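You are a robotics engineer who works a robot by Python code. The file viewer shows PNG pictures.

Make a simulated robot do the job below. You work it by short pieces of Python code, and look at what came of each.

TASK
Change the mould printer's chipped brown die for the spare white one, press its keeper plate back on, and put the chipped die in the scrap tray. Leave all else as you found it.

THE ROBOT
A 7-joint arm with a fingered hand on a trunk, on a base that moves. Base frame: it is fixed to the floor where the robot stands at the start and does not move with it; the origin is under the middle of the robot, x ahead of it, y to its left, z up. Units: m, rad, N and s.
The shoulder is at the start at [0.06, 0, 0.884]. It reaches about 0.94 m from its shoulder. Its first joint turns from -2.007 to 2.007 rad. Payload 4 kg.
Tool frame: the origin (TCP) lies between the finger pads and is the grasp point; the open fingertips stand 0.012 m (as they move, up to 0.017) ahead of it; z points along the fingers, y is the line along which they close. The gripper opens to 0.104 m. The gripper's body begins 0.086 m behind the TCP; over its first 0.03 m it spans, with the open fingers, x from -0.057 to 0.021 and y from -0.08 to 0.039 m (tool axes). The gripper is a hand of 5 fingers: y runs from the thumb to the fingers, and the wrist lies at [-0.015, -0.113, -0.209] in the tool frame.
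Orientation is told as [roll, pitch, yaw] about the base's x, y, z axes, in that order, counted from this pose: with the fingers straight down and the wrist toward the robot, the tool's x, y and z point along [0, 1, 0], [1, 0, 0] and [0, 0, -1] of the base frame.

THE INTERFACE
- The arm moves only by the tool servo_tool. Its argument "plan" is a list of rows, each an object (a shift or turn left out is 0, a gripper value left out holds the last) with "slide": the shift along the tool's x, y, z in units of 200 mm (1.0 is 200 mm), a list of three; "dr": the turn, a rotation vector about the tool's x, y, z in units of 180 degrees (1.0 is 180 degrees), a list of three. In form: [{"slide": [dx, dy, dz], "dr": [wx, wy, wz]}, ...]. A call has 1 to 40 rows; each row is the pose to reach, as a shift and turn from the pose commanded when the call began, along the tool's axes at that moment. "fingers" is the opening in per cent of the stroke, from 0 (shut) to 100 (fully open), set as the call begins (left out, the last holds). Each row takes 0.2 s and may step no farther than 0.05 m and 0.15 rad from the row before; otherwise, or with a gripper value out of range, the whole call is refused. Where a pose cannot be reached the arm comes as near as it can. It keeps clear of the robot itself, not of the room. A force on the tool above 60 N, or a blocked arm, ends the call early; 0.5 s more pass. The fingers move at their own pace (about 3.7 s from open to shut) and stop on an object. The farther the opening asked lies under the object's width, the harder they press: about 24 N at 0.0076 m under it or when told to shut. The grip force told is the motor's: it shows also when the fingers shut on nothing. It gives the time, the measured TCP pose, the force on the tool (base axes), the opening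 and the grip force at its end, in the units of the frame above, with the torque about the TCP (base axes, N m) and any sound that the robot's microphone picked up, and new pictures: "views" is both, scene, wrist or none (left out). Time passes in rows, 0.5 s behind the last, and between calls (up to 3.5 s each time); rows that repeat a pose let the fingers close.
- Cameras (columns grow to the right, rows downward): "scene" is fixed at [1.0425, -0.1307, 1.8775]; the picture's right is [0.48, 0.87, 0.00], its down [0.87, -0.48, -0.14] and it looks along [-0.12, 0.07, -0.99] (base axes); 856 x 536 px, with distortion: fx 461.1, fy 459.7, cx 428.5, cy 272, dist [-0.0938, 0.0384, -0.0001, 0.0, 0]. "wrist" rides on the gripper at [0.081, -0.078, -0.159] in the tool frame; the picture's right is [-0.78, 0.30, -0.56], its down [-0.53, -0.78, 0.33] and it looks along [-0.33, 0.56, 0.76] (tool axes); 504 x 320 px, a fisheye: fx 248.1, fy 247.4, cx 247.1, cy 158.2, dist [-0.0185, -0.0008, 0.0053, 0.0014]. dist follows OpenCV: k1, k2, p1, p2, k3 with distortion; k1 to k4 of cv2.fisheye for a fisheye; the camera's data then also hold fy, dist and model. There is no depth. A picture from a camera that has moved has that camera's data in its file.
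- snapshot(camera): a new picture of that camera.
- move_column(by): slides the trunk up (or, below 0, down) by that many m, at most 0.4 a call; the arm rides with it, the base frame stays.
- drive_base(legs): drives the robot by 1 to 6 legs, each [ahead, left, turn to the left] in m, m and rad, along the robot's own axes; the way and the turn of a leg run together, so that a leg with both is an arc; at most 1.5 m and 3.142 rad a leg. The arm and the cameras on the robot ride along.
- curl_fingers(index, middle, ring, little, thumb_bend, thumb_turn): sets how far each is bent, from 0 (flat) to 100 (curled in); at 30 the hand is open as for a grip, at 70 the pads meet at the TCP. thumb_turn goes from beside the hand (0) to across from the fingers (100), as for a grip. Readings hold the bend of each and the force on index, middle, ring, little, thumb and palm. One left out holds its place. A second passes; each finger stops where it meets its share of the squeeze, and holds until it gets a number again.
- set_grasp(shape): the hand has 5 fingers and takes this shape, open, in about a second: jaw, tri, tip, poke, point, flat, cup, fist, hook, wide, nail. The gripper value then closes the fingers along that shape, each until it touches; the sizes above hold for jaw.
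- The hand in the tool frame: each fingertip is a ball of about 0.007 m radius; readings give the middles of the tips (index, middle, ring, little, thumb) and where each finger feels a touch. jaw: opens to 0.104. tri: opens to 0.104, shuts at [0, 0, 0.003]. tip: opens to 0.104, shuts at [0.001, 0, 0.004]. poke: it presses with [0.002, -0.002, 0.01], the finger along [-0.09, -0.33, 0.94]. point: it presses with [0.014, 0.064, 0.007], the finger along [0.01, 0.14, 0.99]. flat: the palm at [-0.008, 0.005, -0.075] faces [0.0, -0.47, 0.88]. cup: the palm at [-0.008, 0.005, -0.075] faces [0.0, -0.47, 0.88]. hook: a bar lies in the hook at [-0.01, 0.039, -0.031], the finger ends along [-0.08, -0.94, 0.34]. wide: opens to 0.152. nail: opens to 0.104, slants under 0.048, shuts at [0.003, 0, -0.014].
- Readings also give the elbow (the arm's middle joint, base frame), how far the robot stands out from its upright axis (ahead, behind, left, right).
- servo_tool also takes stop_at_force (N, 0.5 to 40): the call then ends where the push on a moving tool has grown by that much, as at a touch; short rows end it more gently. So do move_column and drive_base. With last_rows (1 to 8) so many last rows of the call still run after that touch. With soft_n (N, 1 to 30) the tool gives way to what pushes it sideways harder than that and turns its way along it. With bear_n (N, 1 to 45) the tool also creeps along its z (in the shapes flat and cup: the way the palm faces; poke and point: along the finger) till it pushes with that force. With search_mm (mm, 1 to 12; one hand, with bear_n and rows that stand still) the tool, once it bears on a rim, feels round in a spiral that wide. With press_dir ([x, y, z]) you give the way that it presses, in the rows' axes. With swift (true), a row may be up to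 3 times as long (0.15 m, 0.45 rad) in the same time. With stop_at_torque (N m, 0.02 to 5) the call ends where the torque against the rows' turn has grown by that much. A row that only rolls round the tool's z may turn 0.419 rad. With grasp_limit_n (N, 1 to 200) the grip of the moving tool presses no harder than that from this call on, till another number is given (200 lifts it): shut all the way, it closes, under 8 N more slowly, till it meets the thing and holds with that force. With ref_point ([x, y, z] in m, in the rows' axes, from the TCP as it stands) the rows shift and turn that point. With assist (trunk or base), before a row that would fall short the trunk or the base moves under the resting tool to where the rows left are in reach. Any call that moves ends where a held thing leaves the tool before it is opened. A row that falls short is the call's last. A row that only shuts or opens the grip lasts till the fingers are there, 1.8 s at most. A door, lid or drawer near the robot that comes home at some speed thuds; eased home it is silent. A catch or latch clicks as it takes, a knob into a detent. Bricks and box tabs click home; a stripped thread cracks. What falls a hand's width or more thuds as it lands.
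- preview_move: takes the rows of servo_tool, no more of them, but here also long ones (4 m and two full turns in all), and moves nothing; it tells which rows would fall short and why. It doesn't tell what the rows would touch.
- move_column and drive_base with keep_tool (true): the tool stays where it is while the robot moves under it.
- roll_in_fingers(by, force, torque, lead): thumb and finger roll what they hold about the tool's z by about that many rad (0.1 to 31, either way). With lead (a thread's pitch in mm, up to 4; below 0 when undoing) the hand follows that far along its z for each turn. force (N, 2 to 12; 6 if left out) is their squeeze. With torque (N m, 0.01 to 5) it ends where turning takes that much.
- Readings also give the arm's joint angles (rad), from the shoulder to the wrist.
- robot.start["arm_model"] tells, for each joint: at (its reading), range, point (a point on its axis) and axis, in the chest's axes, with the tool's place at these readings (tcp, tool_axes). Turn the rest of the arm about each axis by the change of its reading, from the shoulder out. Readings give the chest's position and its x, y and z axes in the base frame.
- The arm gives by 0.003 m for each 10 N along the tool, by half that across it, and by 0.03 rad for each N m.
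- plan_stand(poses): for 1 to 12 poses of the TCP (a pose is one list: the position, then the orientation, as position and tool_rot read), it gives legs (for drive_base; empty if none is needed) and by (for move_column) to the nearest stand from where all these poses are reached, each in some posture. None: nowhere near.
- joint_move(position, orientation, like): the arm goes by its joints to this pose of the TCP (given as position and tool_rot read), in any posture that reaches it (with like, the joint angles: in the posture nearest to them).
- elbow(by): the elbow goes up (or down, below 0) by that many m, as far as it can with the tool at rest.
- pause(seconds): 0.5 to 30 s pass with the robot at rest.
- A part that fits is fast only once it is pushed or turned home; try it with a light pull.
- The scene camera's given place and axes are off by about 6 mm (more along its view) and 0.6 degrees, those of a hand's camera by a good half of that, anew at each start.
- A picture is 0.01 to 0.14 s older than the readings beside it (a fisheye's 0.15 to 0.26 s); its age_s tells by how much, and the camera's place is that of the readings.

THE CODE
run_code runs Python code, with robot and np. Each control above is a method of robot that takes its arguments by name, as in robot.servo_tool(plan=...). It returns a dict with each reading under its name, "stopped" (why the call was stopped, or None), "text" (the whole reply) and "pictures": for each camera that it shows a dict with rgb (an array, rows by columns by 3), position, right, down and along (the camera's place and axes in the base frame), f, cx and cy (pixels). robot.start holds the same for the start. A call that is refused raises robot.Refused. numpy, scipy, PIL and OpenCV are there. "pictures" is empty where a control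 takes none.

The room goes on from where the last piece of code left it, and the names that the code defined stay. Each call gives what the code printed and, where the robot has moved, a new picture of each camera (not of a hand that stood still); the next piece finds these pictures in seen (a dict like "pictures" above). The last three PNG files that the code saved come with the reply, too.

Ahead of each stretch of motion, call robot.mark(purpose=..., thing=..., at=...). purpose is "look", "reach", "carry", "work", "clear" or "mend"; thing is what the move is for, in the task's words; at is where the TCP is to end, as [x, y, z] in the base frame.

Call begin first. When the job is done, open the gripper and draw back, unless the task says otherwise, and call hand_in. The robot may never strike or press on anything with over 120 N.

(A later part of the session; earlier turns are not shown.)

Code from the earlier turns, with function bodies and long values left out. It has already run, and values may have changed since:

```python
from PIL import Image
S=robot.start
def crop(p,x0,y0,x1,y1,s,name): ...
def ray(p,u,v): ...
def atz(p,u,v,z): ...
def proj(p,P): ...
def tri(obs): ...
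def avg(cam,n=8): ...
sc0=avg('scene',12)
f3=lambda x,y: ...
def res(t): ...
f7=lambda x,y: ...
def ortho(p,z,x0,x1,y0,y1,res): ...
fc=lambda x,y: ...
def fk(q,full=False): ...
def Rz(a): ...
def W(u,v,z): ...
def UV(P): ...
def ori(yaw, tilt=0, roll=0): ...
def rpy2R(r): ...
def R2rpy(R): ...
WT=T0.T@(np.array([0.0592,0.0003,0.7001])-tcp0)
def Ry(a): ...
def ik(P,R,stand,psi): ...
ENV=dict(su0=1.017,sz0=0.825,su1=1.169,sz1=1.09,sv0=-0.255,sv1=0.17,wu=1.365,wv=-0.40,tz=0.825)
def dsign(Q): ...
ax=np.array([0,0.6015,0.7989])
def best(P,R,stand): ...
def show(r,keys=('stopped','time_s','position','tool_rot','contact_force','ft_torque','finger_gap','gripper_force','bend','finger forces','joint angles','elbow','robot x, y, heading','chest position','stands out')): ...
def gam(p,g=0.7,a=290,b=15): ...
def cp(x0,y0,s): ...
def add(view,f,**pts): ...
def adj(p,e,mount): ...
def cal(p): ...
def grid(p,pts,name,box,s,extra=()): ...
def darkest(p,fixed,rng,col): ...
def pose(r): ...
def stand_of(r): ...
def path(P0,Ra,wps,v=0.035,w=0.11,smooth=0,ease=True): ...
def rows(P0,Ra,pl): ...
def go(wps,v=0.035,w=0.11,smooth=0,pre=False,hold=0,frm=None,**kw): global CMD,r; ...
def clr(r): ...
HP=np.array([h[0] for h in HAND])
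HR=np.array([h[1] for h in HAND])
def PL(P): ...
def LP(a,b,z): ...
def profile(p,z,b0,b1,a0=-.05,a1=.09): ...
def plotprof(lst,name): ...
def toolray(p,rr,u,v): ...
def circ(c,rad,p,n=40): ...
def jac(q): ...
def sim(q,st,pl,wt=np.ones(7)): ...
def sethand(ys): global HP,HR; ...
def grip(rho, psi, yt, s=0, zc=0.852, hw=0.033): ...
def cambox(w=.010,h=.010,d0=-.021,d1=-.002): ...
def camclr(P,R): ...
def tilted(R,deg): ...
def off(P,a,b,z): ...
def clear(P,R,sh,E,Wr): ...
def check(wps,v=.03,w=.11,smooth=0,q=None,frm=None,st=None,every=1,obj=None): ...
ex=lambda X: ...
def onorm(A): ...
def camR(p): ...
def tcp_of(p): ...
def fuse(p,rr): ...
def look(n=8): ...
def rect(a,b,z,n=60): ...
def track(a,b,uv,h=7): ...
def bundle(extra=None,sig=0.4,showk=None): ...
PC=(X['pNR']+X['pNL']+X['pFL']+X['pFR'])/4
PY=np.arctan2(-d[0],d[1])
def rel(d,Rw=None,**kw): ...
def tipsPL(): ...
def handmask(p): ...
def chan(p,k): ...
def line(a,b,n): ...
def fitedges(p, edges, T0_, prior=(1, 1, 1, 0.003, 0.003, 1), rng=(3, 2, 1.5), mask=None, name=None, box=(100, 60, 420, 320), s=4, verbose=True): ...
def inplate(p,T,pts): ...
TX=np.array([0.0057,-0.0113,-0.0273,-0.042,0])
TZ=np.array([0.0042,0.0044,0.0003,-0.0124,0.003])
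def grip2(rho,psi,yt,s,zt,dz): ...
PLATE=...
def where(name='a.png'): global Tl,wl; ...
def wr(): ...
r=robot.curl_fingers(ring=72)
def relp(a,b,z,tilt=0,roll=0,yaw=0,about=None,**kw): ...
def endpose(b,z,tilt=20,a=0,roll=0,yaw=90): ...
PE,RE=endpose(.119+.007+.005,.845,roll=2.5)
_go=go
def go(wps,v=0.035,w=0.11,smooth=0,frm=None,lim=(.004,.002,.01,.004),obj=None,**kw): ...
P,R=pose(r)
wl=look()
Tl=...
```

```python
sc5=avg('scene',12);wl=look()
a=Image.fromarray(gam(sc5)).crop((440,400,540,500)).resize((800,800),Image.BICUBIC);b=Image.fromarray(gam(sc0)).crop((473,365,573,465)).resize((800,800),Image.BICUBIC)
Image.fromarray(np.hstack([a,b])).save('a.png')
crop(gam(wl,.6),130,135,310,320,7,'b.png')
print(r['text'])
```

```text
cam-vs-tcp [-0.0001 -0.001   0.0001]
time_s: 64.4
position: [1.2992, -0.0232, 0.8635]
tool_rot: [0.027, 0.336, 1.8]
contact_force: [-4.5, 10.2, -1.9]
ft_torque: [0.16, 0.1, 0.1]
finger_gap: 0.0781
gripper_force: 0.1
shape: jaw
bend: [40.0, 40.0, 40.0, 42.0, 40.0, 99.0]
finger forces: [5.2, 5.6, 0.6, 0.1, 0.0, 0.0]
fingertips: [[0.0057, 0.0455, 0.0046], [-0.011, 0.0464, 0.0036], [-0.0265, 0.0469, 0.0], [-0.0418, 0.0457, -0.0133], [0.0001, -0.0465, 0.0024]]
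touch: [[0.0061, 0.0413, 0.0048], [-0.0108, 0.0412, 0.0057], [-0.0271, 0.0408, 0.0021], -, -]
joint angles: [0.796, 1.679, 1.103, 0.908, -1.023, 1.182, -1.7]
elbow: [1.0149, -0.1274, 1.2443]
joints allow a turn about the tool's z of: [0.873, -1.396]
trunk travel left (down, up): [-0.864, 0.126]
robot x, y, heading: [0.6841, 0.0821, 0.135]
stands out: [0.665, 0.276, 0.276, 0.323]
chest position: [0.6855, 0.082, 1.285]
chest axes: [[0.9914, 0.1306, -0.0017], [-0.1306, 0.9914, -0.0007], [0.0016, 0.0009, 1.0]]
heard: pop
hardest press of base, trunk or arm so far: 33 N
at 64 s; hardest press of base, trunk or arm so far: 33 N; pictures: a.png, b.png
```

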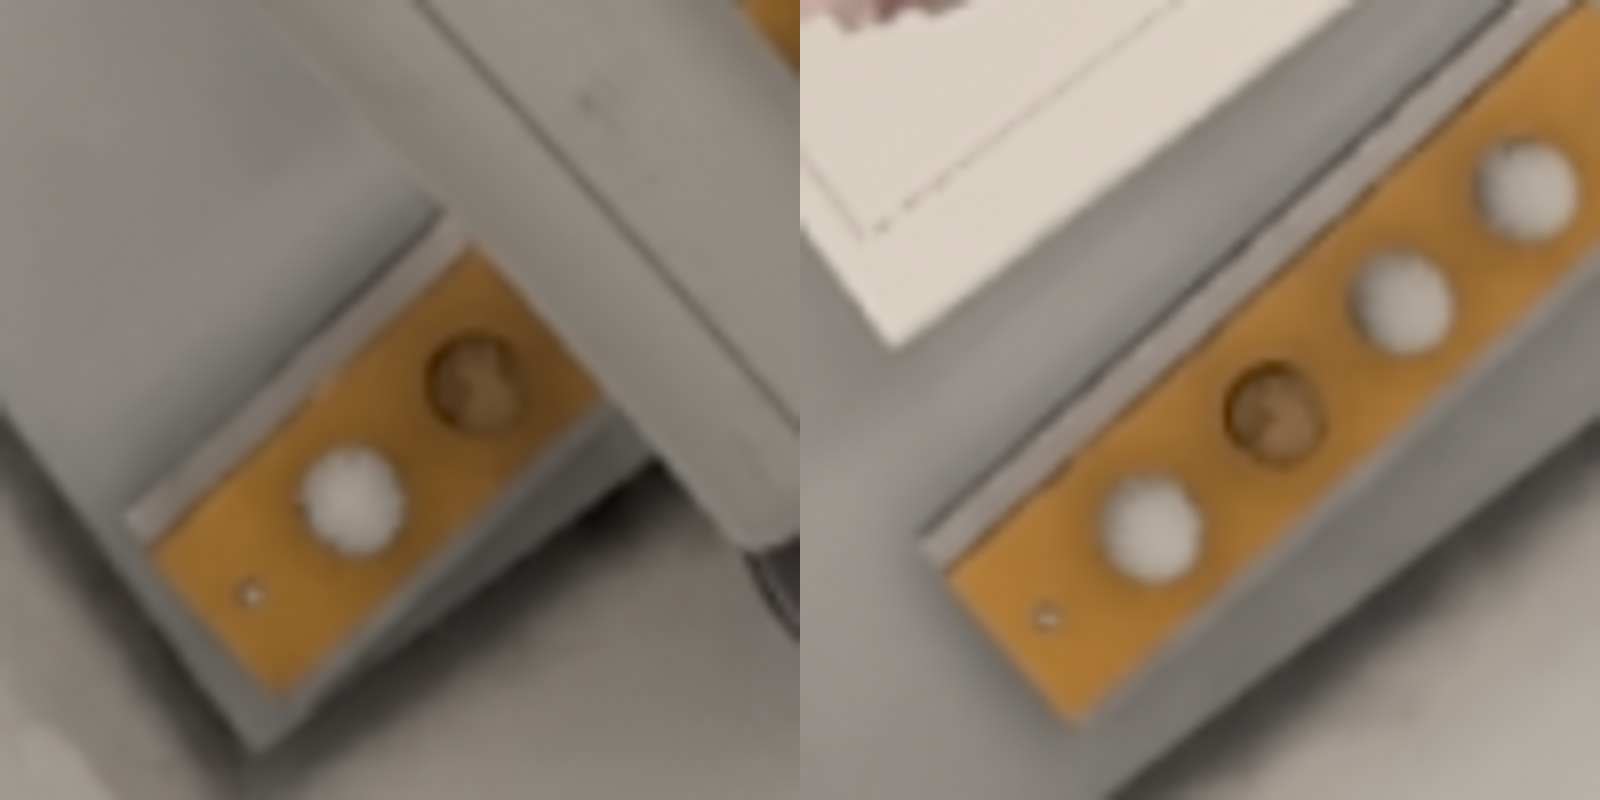

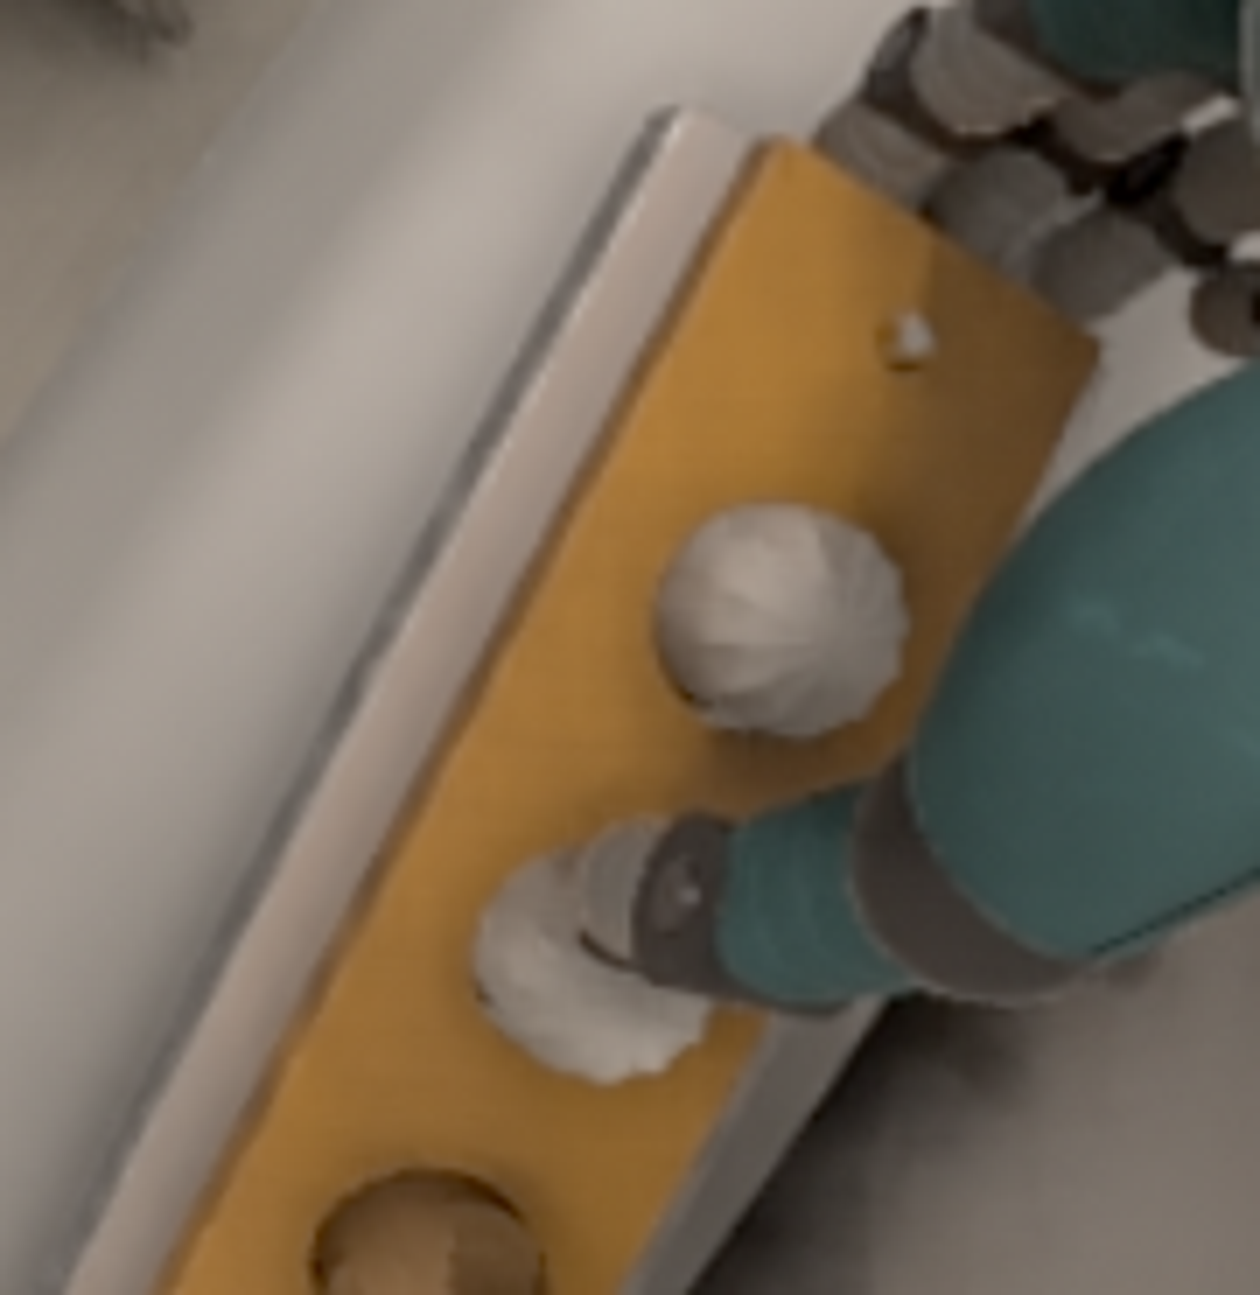

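```python
PC=np.r_[Tl[0][:2],0.849];PY=np.arctan2(Tl[1][1,0],Tl[1][0,0]);TP0=(PC.copy(),Rz(PY))
fs=cp(440,400,8);cs_=cal(sc5)
print([PL(atz(cs_,*fs(*q),.849)) for q in[(148,548),(283,702),(251,595)]])
def sethand(ys):
    global HP,HR
    H=[(WT+ax*k,q) for k,q in[(0,.040),(.025,.037),(.05,.037),(.075,.035),(.1,.032),(.125,.03)]]
    H+=[(np.array([x,y,z]),.013) for x,y,z in[(0.011,.025,-.083),(-.01,.027,-.08),(-.028,.023,-.083),(-.045,.017,-.086)]]
    H+=[(np.array([0.085,-0.085,-0.169]),.018),(np.array([0,-0.036,-0.075]),.02),(np.array([0,-0.048+.4*(ys[4]+.042),-0.047]),.012)]
    for i,(x,y0,z) in enumerate([(.009,.049,-.035),(-.011,.059,-.035),(-.028,.056,-.038),(-.045,.046,-.05)]):
        d=ys[i]-.042;H.append((np.array([x,y0+.42*d-5*d*d,z]),.0095))
    for i in range(5): H.append((np.array([TX[i],ys[i],TZ[i]]),.0075))
    HP=np.array([h[0] for h in H]);HR=np.array([h[1] for h in H])
sethand([.059,.059,.059,.057,-.06])
yd=np.degrees(PY)
RD=ori(yd,0,5);PD=LP(.0372,-.008,.847)-RD@np.array([-.011,.059,.0043])
print(PL(PD+np.array(S['fingertips'])@RD.T))
P,R=pose(r)
wp=[(off(P,0,.008,.006),R),(off(P,-.004,.008,.05),R),(off(P,-.012,-.025,.10),ori(yd+50,14,5)),(off(PD,-.008,0,.10),ori(yd+8,10,6)),(off(PD,-.003,0,.05),ori(yd,6,5)),(off(PD,0,0,.022),ori(yd,1,5))]
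_=check(wp,v=.02,w=.12,smooth=1)
```

```text
[array([-0.0286, -0.117 ,  0.849 ]), array([ 0.0261, -0.118 ,  0.849 ]), array([-0.0006, -0.105 ,  0.849 ])]
[[ 0.036   0.0087  0.8504]
 [ 0.0369 -0.0078  0.8467]
 [ 0.0371 -0.0254  0.8501]
 [ 0.0348 -0.0419  0.8677]
 [-0.0808  0.003   0.8503]]
0 [ 1.285 -0.18   0.87 ] E [ 0.994 -0.253  1.251] clr [0.031 0.013 0.1   0.026] [ 0.8   1.67  1.1   0.93 -1.02  1.18 -1.68]  
1 [ 1.283 -0.178  0.889] E [ 0.99  -0.258  1.264] clr [0.045 0.015 0.095 0.016] [ 0.82  1.63  1.11  0.98 -1.02  1.19 -1.66]  
2 [ 1.282 -0.179  0.906] E [ 0.986 -0.262  1.275] clr [0.058 0.017 0.091 0.017] [ 0.84  1.6   1.12  1.01 -1.01  1.2  -1.63]  
3 [ 1.281 -0.183  0.919] E [ 0.981 -0.267  1.283] clr [0.067 0.02  0.086 0.019] [ 0.86  1.58  1.13  1.03 -0.99  1.2  -1.57]  
4 [ 1.28  -0.188  0.928] E [ 0.974 -0.273  1.287] clr [0.072 0.018 0.08  0.023] [ 0.88  1.57  1.13  1.03 -0.96  1.19 -1.48]  
5 [ 1.279 -0.194  0.937] E [ 0.967 -0.278  1.292] clr [0.076 0.015 0.075 0.029] [ 0.91  1.55  1.14  1.04 -0.94  1.17 -1.39]  
6 [ 1.279 -0.2    0.945] E [ 0.96  -0.284  1.297] clr [0.081 0.01  0.069 0.037] [ 0.93  1.54  1.14  1.05 -0.92  1.15 -1.3 ]  
7 [ 1.278 -0.205  0.954] E [ 0.953 -0.289  1.302] clr [0.084 0.006 0.064 0.044] [ 0.96  1.52  1.14  1.07 -0.9   1.12 -1.21]  
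8 [ 1.277 -0.212  0.96 ] E [ 0.945 -0.294  1.307] clr [0.081 0.003 0.059 0.05 ] [ 0.98  1.51  1.14  1.08 -0.88  1.09 -1.12]  
9 [ 1.276 -0.22   0.962] E [ 0.936 -0.299  1.311] clr [0.075 0.001 0.054 0.051] [ 1.01  1.5   1.13  1.1  -0.87  1.04 -1.03]  
10 [ 1.276 -0.228  0.96 ] E [ 0.928 -0.304  1.313] clr [0.068 0.    0.049 0.048] [ 1.04  1.49  1.12  1.13 -0.87  0.98 -0.93]  
11 [ 1.275 -0.237  0.958] E [ 0.919 -0.309  1.317] clr [0.062 0.001 0.044 0.046] [ 1.07  1.48  1.1   1.15 -0.87  0.92 -0.84]  
12 [ 1.275 -0.246  0.957] E [ 0.912 -0.312  1.321] clr [0.057 0.002 0.041 0.044] [ 1.09  1.47  1.08  1.17 -0.87  0.86 -0.74]  
13 [ 1.274 -0.255  0.955] E [ 0.906 -0.315  1.326] clr [0.053 0.005 0.038 0.043] [ 1.11  1.46  1.05  1.2  -0.87  0.79 -0.64]  
14 [ 1.274 -0.263  0.952] E [ 0.901 -0.317  1.33 ] clr [0.049 0.006 0.036 0.041] [ 1.13  1.44  1.02  1.22 -0.87  0.72 -0.53]  
15 [ 1.274 -0.268  0.941] E [ 0.899 -0.318  1.331] clr [0.041 0.007 0.035 0.032] [ 1.13  1.44  0.98  1.24 -0.88  0.64 -0.45]  
16 [ 1.276 -0.268  0.923] E [ 0.9   -0.318  1.326] clr [0.031 0.007 0.035 0.021] [ 1.13  1.45  0.94  1.26 -0.91  0.55 -0.38]  
17 [ 1.278 -0.268  0.903] E [ 0.901 -0.318  1.317] clr [0.019 0.007 0.035 0.009] [ 1.13  1.48  0.9   1.27 -0.93  0.46 -0.34]  
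18 [ 1.28  -0.268  0.884] E [ 0.898 -0.321  1.302] clr [0.01  0.006 0.032 0.015] [ 1.14  1.52  0.89  1.27 -0.95  0.37 -0.34]  
19 [ 1.281 -0.268  0.874] E [ 0.894 -0.323  1.291] clr [0.01  0.006 0.03  0.018] [ 1.15  1.55  0.89  1.27 -0.95  0.33 -0.36]
at 64 s; hardest press of base, trunk or arm so far: 33 N; pictures: none, as the robot has not moved
```

```python
sethand([.056,.056,.056,.055,-.057])
RD=ori(yd+2,0,4.5);PD=LP(.0372,-.004,.847)-RD@np.array([-.011,.056,.0043])
wp=[(off(P,0,.008,.006),R),(off(P,-.004,.008,.05),R),(off(P,-.02,-.025,.10),ori(yd+50,14,5)),(off(PD,-.013,0,.10),ori(yd+8,10,6)),(off(PD,-.004,0,.05),ori(yd+2,6.5,5)),(off(PD,0,0,.02),ori(yd+2,.5,4.5))]
robot.mark(purpose='reach',thing='keeper plate',at=PD.tolist())
go(wp,v=.02,w=.12,smooth=1,fingers=95,hold=1,frm=(off(P,0,-.008,0),R));tipsPL();where()
```

```text
min clearances [0.01  0.005 0.029 0.009] rows 21
stopped: None | time_s: 69.1 | position: [1.3048, -0.1022, 0.8727] | tool_rot: [0.067, -0.001, 0.272] | contact_force: [-0.2, -0.9, -0.5] | ft_torque: [0.02, 0.02, -0.02] | finger_gap: 0.0967 | gripper_force: 0.0 | bend: [33.0, 32.0, 32.0, 32.0, 34.0, 98.0] | finger forces: [0.0, 0.0, 0.0, 0.0, 0.0, 0.0] | joint angles: [1.148, 1.546, 0.887, 1.292, -0.956, 0.304, -0.382] | elbow: [0.9249, -0.2111, 1.2928] | robot x, y, heading: [0.6841, 0.0821, 0.135] | chest position: [0.6853, 0.0794, 1.2842] | stands out: [0.67, 0.276, 0.276, 0.39]
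  * joints allow a turn about the tool's z of [2.793, -1.396]
  * heard snap
  * hardest press of base, trunk or arm so far 33 N
uv [ 1.2817 -0.2649  0.8727] err [-0.0017  0.      0.0006] [-0.0085 -0.0125 -0.0027] elbow uv [ 0.8911 -0.3254  1.2928] clear [0.0067 0.0067 0.0276 0.0163]
tips [[0.0326, 0.0133, 0.8684], [0.0357, -0.0033, 0.8684], [0.037, -0.0197, 0.8713], [0.0364, -0.0365, 0.8879], [-0.0789, 0.0035, 0.8705]]
cam-vs-tcp [-0.0004  0.0003  0.0005]
fit [-0.0008  0.0007 -0.0007  0.0019 -0.0026 -0.0023] [(47, -0.1), (48, -0.1), (20, 0.01), (5, 0.39)]
tips by camera [[0.0332, 0.0129, 0.0202], [0.0364, -0.0037, 0.0202], [0.0378, -0.02, 0.0231], [0.0373, -0.0368, 0.0397], [-0.0782, 0.0028, 0.0226]]
at 69 s; hardest press of base, trunk or arm so far: 33 N; pictures: scene, wrist, a.png
```

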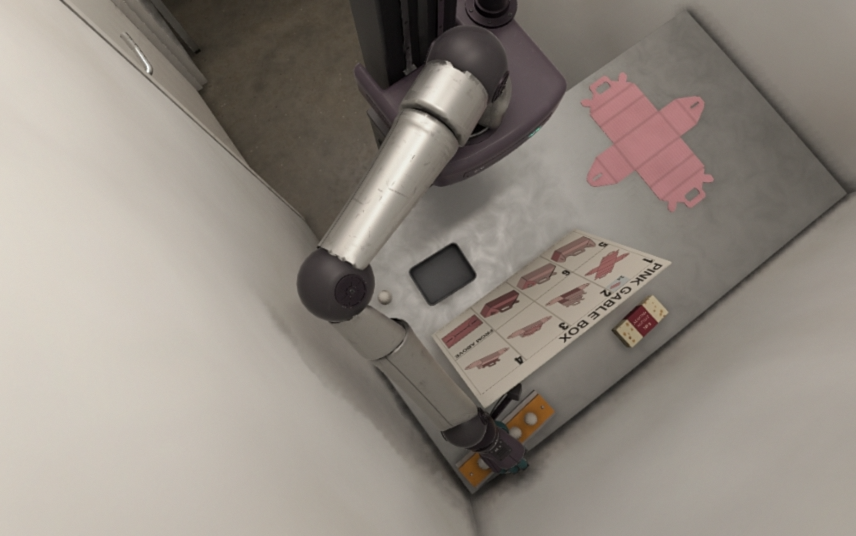

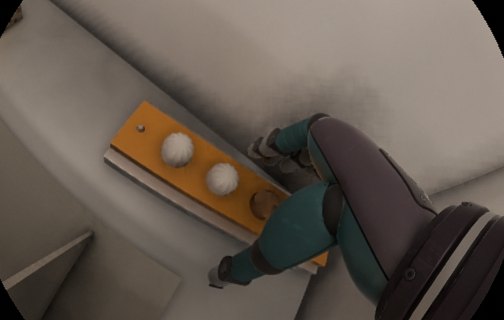

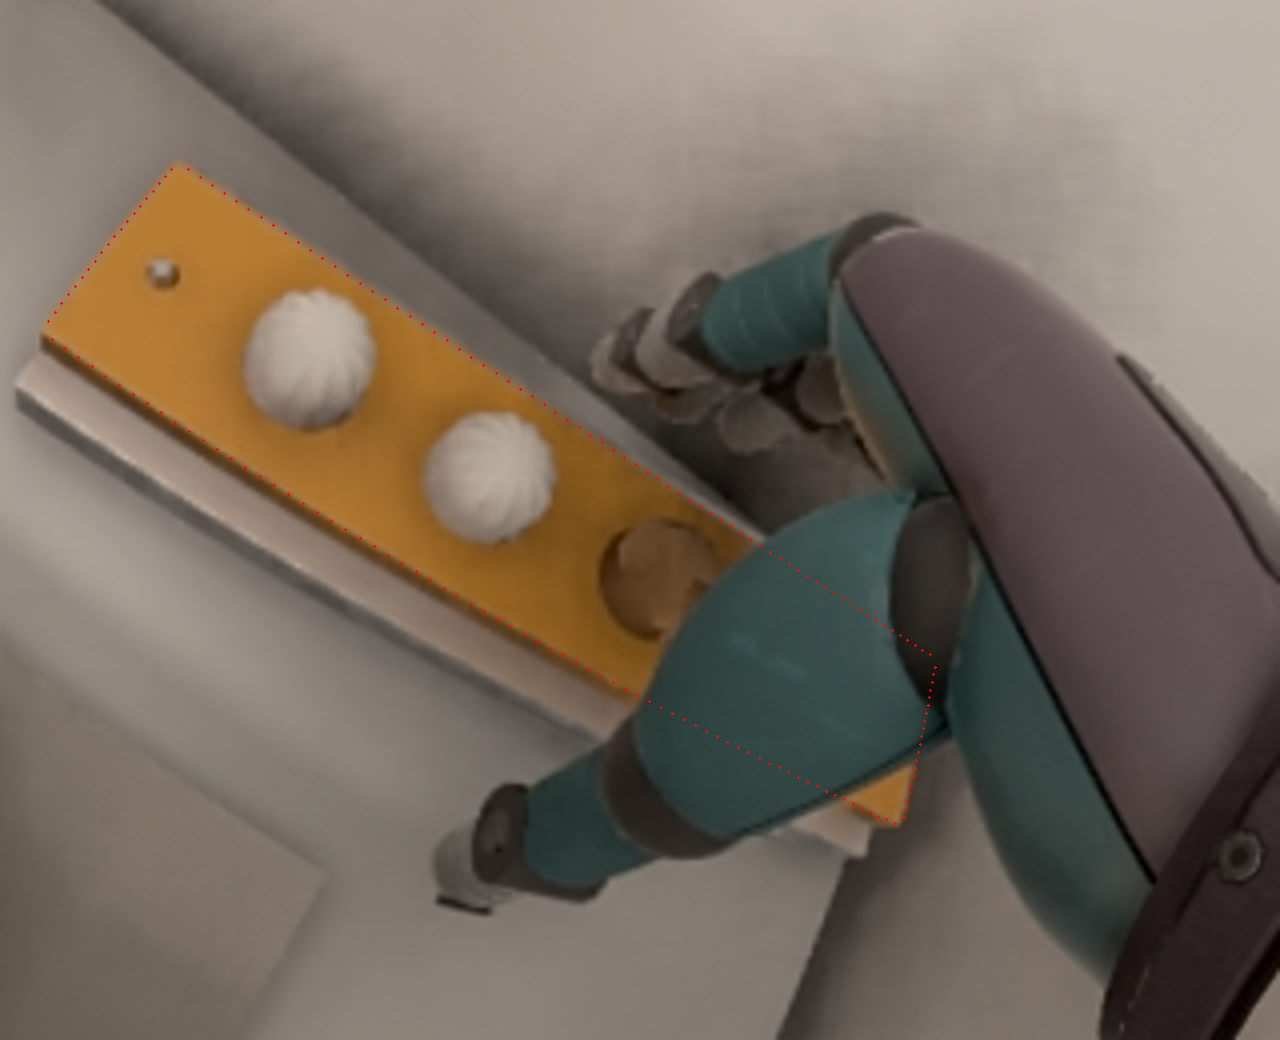

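```python
relp(.0018,-.0015,-.0228,roll=.8,about=LP(.035,0,.868),v=.008,stop_at_force=5);tipsPL()
robot.mark(purpose='work',thing='mould printer',at=off(pose(r)[0],-.021,0,0).tolist())
relp(-.027,0,0,v=.005,stop_at_force=22,lim=(.003,.002,.01,0));tipsPL();wr()
wl=look()
Tl=fitedges(cal(wl),PLATE,(LP(-.017,0,.849),Rz(PY)),prior=(1,1,.002,.002,.002,1),rng=(8,4,2),name='a.png',box=(60,60,400,320),s=4)
print(UV(Tl[0]),np.degrees(np.arctan2(Tl[1][1,0],Tl[1][0,0])),inplate(wl,Tl,r['fingertips']))
```

```text
min clearances [0.008 0.005 0.028 0.018] rows 4
stopped: None | time_s: 70.6 | position: [1.3069, -0.1031, 0.8498] | tool_rot: [0.08, 0.0, 0.274] | contact_force: [-0.3, 0.0, -0.9] | ft_torque: [0.01, 0.0, -0.02] | finger_gap: 0.0967 | gripper_force: 0.0 | bend: [33.0, 32.0, 32.0, 32.0, 34.0, 98.0] | finger forces: [0.1, 0.0, 0.0, 0.0, 0.0, 0.1] | joint angles: [1.145, 1.62, 0.909, 1.227, -0.949, 0.321, -0.442] | elbow: [0.9275, -0.2093, 1.2682] | robot x, y, heading: [0.6841, 0.0821, 0.135] | chest position: [0.6854, 0.0795, 1.2842] | stands out: [0.673, 0.276, 0.276, 0.389]
  * joints allow a turn about the tool's z of [2.793, -1.222]
  * hardest press of base, trunk or arm so far 33 N
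uv [ 1.2837 -0.2661  0.8498] err [-0.      0.0002 -0.0002] [-0.0013  0.0011  0.002 ] elbow uv [ 0.894  -0.3239  1.2682] clear [0.0136 0.0046 0.0291 0.0294]
tips [[0.0344, 0.0121, 0.8455], [0.0375, -0.0045, 0.8453], [0.0389, -0.0209, 0.848], [0.0383, -0.0379, 0.8644], [-0.0771, 0.0021, 0.8476]]
min clearances [0.012 0.007 0.02  0.006] rows 7
stopped: None | time_s: 72.7 | position: [1.2845, -0.1067, 0.8519] | tool_rot: [0.081, -0.005, 0.275] | contact_force: [11.2, 2.8, -1.3] | ft_torque: [0.0, -0.02, 0.07] | finger_gap: 0.0959 | gripper_force: 0.2 | bend: [31.0, 32.0, 33.0, 32.0, 34.0, 97.0] | finger forces: [5.6, 4.4, 2.3, 0.0, 0.1, 0.1] | joint angles: [1.208, 1.602, 0.897, 1.312, -0.993, 0.288, -0.419] | elbow: [0.909, -0.2225, 1.2717] | robot x, y, heading: [0.6841, 0.0821, 0.135] | chest position: [0.6868, 0.0792, 1.2847] | stands out: [0.65, 0.276, 0.276, 0.395]
  * touch [[0.0069, 0.0519, 0.0031], [-0.0111, 0.0521, 0.0046], [-0.0268, 0.051, 0.0], None, None]
  * joints allow a turn about the tool's z of [2.967, -1.396]
  * hardest press of base, trunk or arm so far 33 N
uv [ 1.261  -0.2668  0.8519] err [0.0038 0.0028 0.0021] [ 0.0023 -0.0045  0.001 ] elbow uv [ 0.8739 -0.3347  1.2717] clear [0.0114 0.0274 0.0183 0.0082]
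tips [[0.0154, 0.0138, 0.8496], [0.0154, -0.0029, 0.8472], [0.016, -0.0206, 0.8497], [0.0157, -0.0361, 0.8667], [-0.0995, 0.0046, 0.8489]]
touch [[0.01, 0.0145, 0.8496], [0.0109, -0.0033, 0.8467], [0.0103, -0.0193, 0.85], None, None]
F [11.5  0.1 -1.3] M [-0.01 -0.01  0.  ]
cam-vs-tcp [-0.0001 -0.0007 -0.0017]
fit [ 0.0014  0.0019  0.0016  0.0009 -0.0002 -0.0057] [(43, 0.01), (41, -0.03), (20, -0.0), None]
[ 1.2872 -0.2675  0.8506] 13.377289022742119 [[ 0.0307  0.0117 -0.0018]
 [ 0.0308 -0.005  -0.0042]
 [ 0.0316 -0.0227 -0.0016]
 [ 0.0313 -0.0381  0.0154]
 [-0.084   0.0019 -0.0025]]
at 73 s; hardest press of base, trunk or arm so far: 33 N; pictures: scene, wrist, a.png
```

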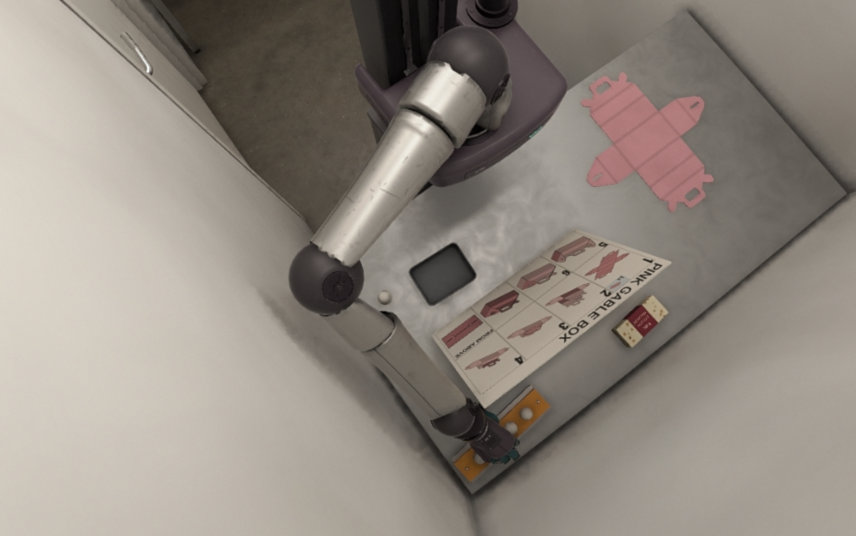

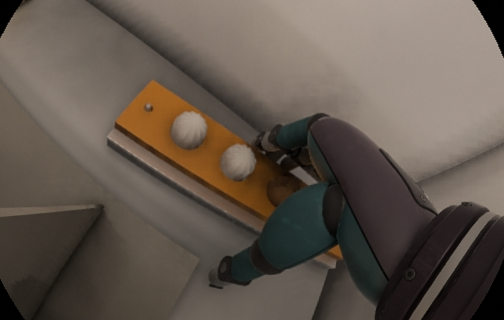

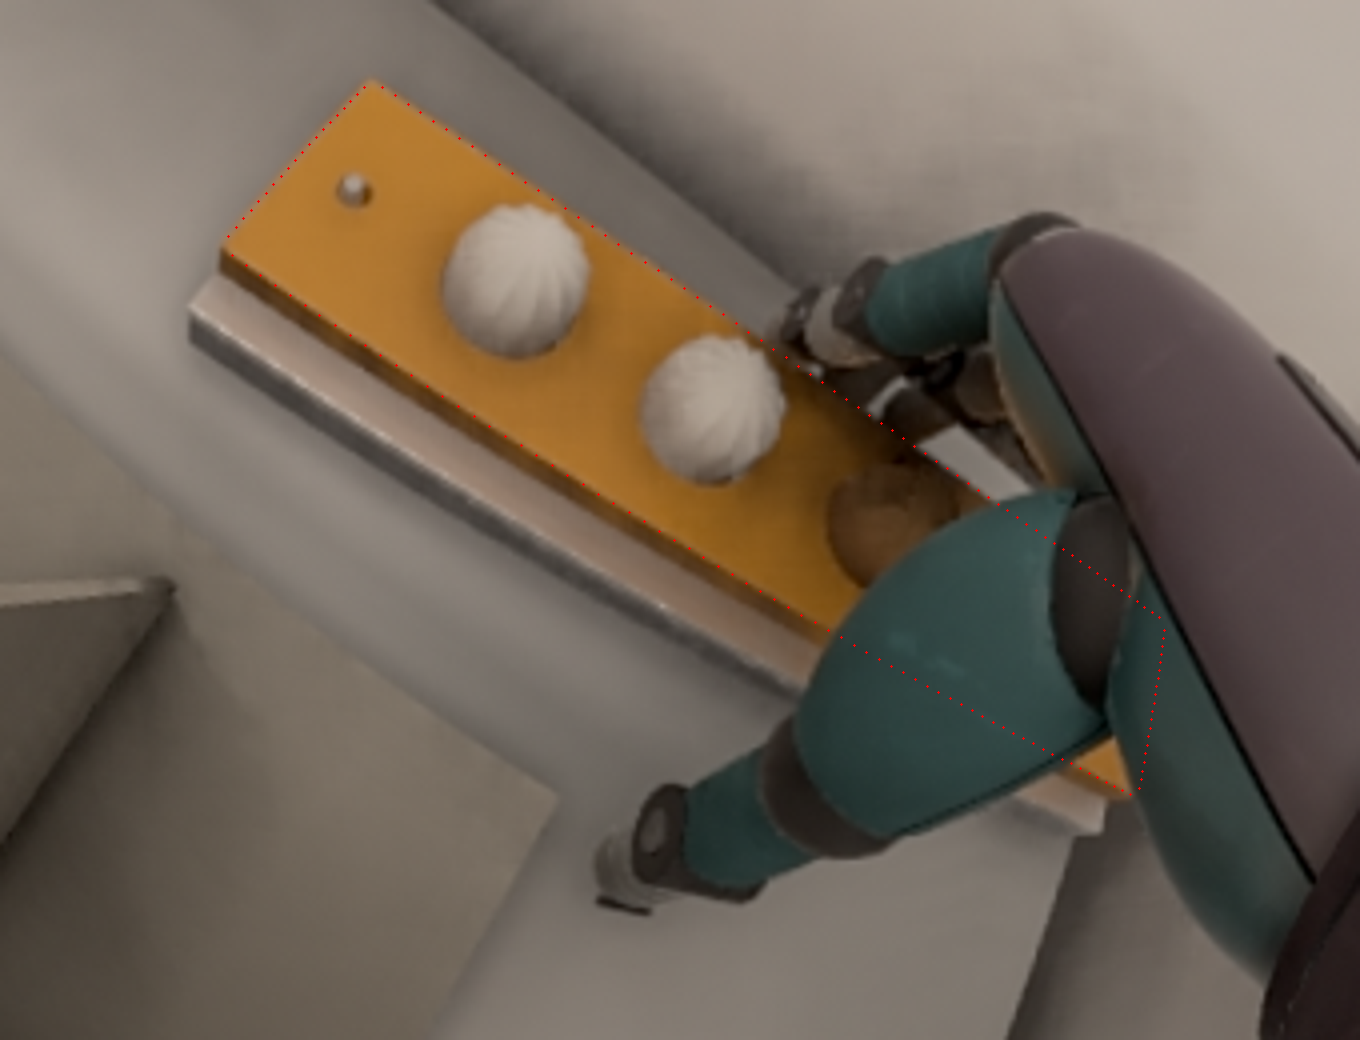

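```python
PC=np.r_[Tl[0][:2],0.849]+Rz(PY)@[0,-.001,0];PY=np.arctan2(Tl[1][1,0],Tl[1][0,0]);TP0=(PC.copy(),Rz(PY));yd=np.degrees(PY)
RG=ori(yd+3,0,4);PG=LP(0,0,.8505)
sethand([.046]*4+[-.046])
robot.mark(purpose='reach',thing='keeper plate',at=PG.tolist())
go([(off(PG,0,0,.001),RG)],v=.007,frm=CMD,fingers=55,hold=3);tipsPL();where()
```

```text
min clearances [0.013 0.004 0.019 0.009] rows 6
stopped: stopped in row 9: the held thing left the tool; the commanded pose is now the measured one | time_s: 74.8 | position: [1.3116, -0.105, 0.8506] | tool_rot: [0.07, 0.001, 0.287] | contact_force: [-0.2, -0.9, 0.9] | ft_torque: [-0.04, 0.01, 0.01] | finger_gap: 0.0593 | gripper_force: 0.1 | bend: [48.0, 48.0, 47.0, 49.0, 47.0, 100.0] | finger forces: [0.1, 0.1, 0.1, 0.0, 0.1, 0.0] | joint angles: [1.145, 1.63, 0.929, 1.211, -0.974, 0.339, -0.447] | elbow: [0.9286, -0.211, 1.2617] | robot x, y, heading: [0.6842, 0.0821, 0.135] | chest position: [0.6846, 0.0789, 1.285] | stands out: [0.669, 0.276, 0.276, 0.389]
  * mean force [-2.74, 0.24, 1.07]
  * joints allow a turn about the tool's z of [2.793, -1.222]
  * hardest press of base, trunk or arm so far 33 N
  * stopped in row 9 the held thing left the tool; the commanded pose is now the measured one
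uv [ 1.2881 -0.2686  0.8506] err [ 0.0007  0.     -0.0009] [-0.0001  0.001   0.0012] elbow uv [ 0.8948 -0.3257  1.2617] clear [0.0153 0.0034 0.0273 0.0323]
tips [[0.0365, 0.0083, 0.8465], [0.0369, -0.0076, 0.8461], [0.0402, -0.0248, 0.8484], [0.0409, -0.041, 0.8604], [-0.037, -0.0016, 0.8476]]
cam-vs-tcp [-0.0003  0.0004 -0.0011]
fit [-0.      0.0003  0.0005 -0.0002  0.0003  0.0014] [(47, 0.0), (44, 0.0), (20, -0.01), (10, -0.01)]
tips by camera [[0.0365, 0.0081, -0.0036], [0.0368, -0.0078, -0.004], [0.0401, -0.025, -0.0017], [0.0407, -0.0413, 0.0103], [-0.0371, -0.0017, -0.0025]]
at 75 s; hardest press of base, trunk or arm so far: 33 N; pictures: scene, wrist, a.png
```

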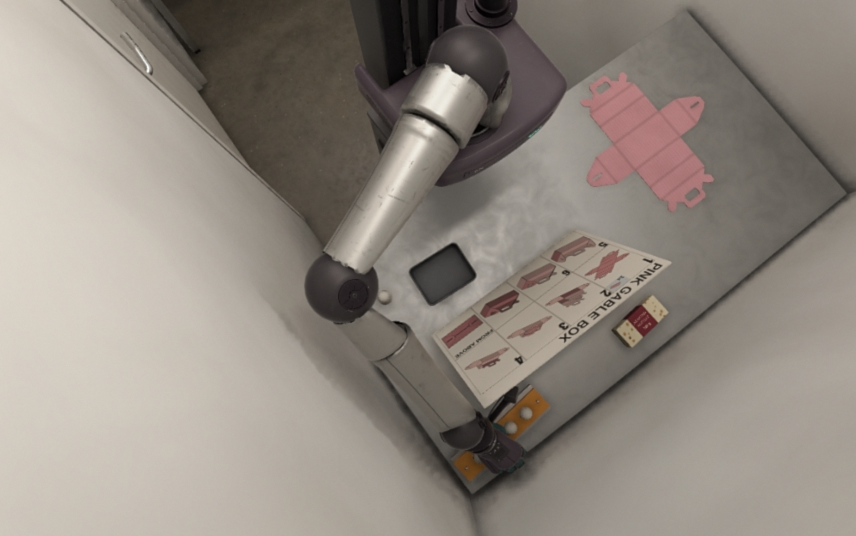

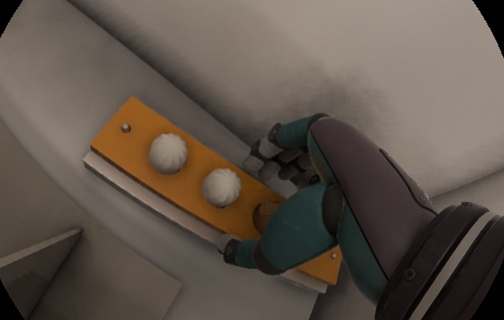

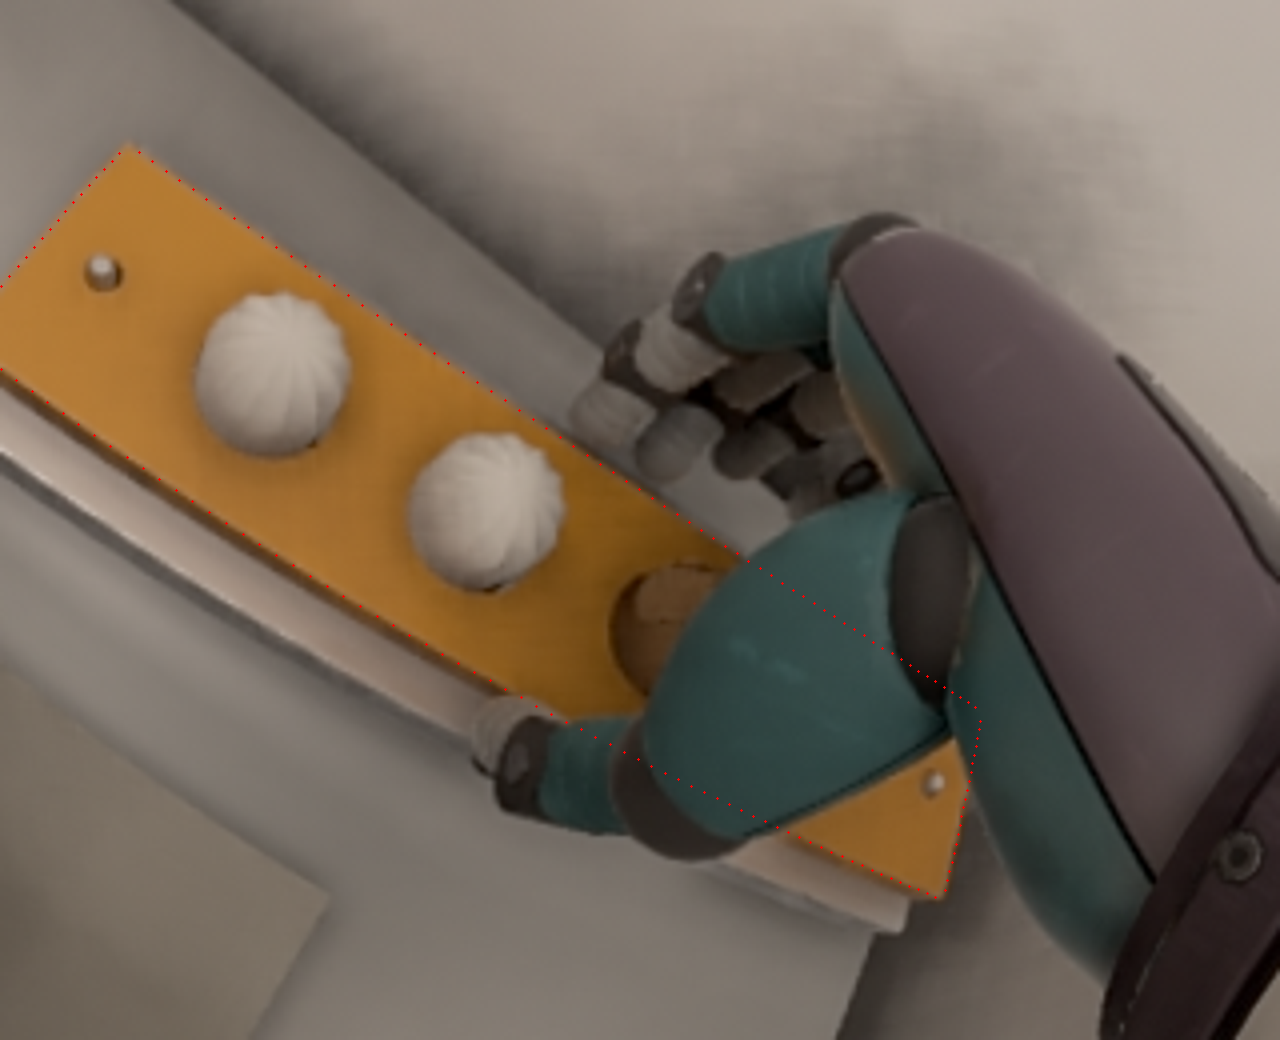

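```python
sethand([.033,.033,.033,.02,-.033])
relp(0,0,.0006,hold=3,fingers=36,grasp_limit_n=5);tipsPL();wr();print(r['fingertips'])
```

```text
min clearances [0.015 0.009 0.029 0.032] rows 1
stopped: None | time_s: 76.1 | position: [1.3105, -0.1053, 0.8529] | tool_rot: [0.069, -0.003, 0.284] | contact_force: [1.5, 0.9, -0.1] | ft_torque: [0.03, -0.05, 0.02] | finger_gap: 0.0499 | gripper_force: 4.8 | bend: [52.0, 49.0, 53.0, 56.0, 51.0, 100.0] | finger forces: [2.4, 3.3, 0.8, 0.0, 4.3, 0.0] | joint angles: [1.147, 1.63, 0.93, 1.213, -0.974, 0.337, -0.449] | elbow: [0.9281, -0.2085, 1.2605] | robot x, y, heading: [0.6841, 0.0821, 0.135] | chest position: [0.6844, 0.079, 1.2851] | stands out: [0.668, 0.276, 0.276, 0.389]
  * mean force [1.7, 0.34, 0.22]
  * touch [[0.0069, 0.0255, 0.004], [-0.0146, 0.0341, 0.012], [-0.0268, 0.0242, 0.0013], None, [0.0005, -0.027, 0.0035]]
  * joints allow a turn about the tool's z of [2.793, -1.222]
  * hardest press of base, trunk or arm so far 33 N
uv [ 1.287  -0.2687  0.8529] err [-0.0011 -0.0003  0.0017] [ 0.0002 -0.0041 -0.003 ] elbow uv [ 0.8946 -0.3232  1.2605] clear [0.015  0.0104 0.0298 0.03  ]
tips [[0.0301, 0.0078, 0.8496], [0.035, -0.0093, 0.8481], [0.0313, -0.0252, 0.8508], [0.0294, -0.0416, 0.8626], [-0.0329, -0.0016, 0.8498]]
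touch [[0.0247, 0.0083, 0.8495], [0.0344, -0.0122, 0.84], [0.0251, -0.0256, 0.8498], None, [-0.0274, -0.0008, 0.8494]]
F [ 1.7 -0.1  0.2] M [ 0.02 -0.04  0.02]
[[0.0062, 0.0309, 0.0038], [-0.0112, 0.0349, 0.0041], [-0.0267, 0.0304, 0.0004], [-0.0421, 0.0277, -0.0125], [0.0, -0.0325, 0.003]]
at 76 s; hardest press of base, trunk or arm so far: 33 N; pictures: scene, wrist
```

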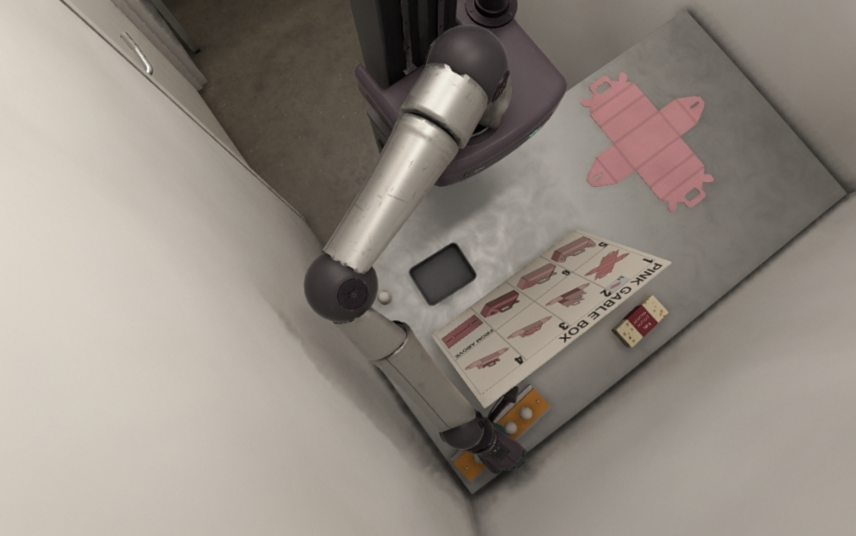

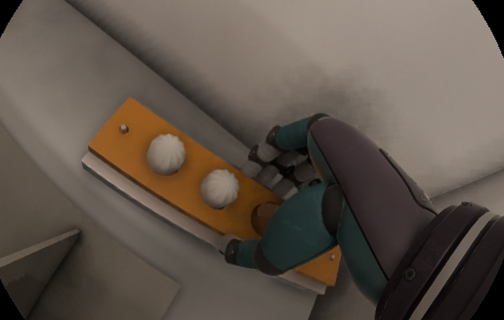

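```python
relp(0,0,.0024,hold=2,fingers=36,grasp_limit_n=2.5);tipsPL();wr();print(r['fingertips']);where()
```

```text
min clearances [0.015 0.01  0.028 0.029] rows 1
stopped: None | time_s: 77.1 | position: [1.3112, -0.1052, 0.8543] | tool_rot: [0.071, -0.001, 0.282] | contact_force: [1.1, 1.0, -0.6] | ft_torque: [0.0, -0.01, -0.01] | finger_gap: 0.0481 | gripper_force: 3.0 | bend: [51.0, 51.0, 53.0, 56.0, 52.0, 100.0] | finger forces: [1.5, 0.6, 0.4, 0.0, 1.4, 0.0] | joint angles: [1.147, 1.621, 0.927, 1.22, -0.972, 0.337, -0.442] | elbow: [0.9282, -0.2067, 1.2693] | robot x, y, heading: [0.6841, 0.0821, 0.135] | chest position: [0.6844, 0.0789, 1.2851] | stands out: [0.666, 0.276, 0.276, 0.389]
  * mean force [1.31, 0.11, -2.41]
  * touch [[0.0067, 0.0269, 0.0055], [-0.0107, 0.0259, 0.0056], [-0.027, 0.0249, 0.0044], None, [-0.0007, -0.0263, 0.0062]]
  * joints allow a turn about the tool's z of [2.793, -1.222]
  * hardest press of base, trunk or arm so far 33 N
uv [ 1.2877 -0.2687  0.8543] err [ 0.0007  0.0001 -0.001 ] [ 0.0014  0.0025 -0.002 ] elbow uv [ 0.895  -0.3214  1.2693] clear [0.015  0.0096 0.0316 0.0301]
tips [[0.0318, 0.0077, 0.8514], [0.0324, -0.0092, 0.85], [0.032, -0.0253, 0.852], [0.03, -0.0417, 0.8638], [-0.0322, -0.0016, 0.8513]]
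touch [[0.0268, 0.0081, 0.8493], [0.0267, -0.0092, 0.848], [0.0265, -0.0256, 0.848], None, [-0.0259, -0.0018, 0.848]]
F [ 1.3 -0.2 -2.4] M [-0.    0.   -0.01]
[[0.0062, 0.0318, 0.0034], [-0.0108, 0.0316, 0.0036], [-0.0267, 0.0304, 0.0004], [-0.0421, 0.0277, -0.0125], [0.0, -0.0325, 0.003]]
cam-vs-tcp [-0.0008  0.0007 -0.0001]
fit [-0.0013  0.0011  0.002   0.0001  0.0001 -0.002 ] [(50, -0.01), (44, 0.0), (20, -0.0), (12, -0.01)]
tips by camera [[0.0327, 0.0072, 0.0003], [0.0334, -0.0098, -0.0011], [0.033, -0.0259, 0.001], [0.0312, -0.0423, 0.0128], [-0.0312, -0.0024, 0.0002]]
touch by camera [[[0.0278, 0.0076, -0.0018]], [[0.0277, -0.0098, -0.0031]], [[0.0275, -0.0262, -0.003]], None, [[-0.0249, -0.0025, -0.003]]]
at 77 s; hardest press of base, trunk or arm so far: 33 N; pictures: scene, wrist, a.png
```

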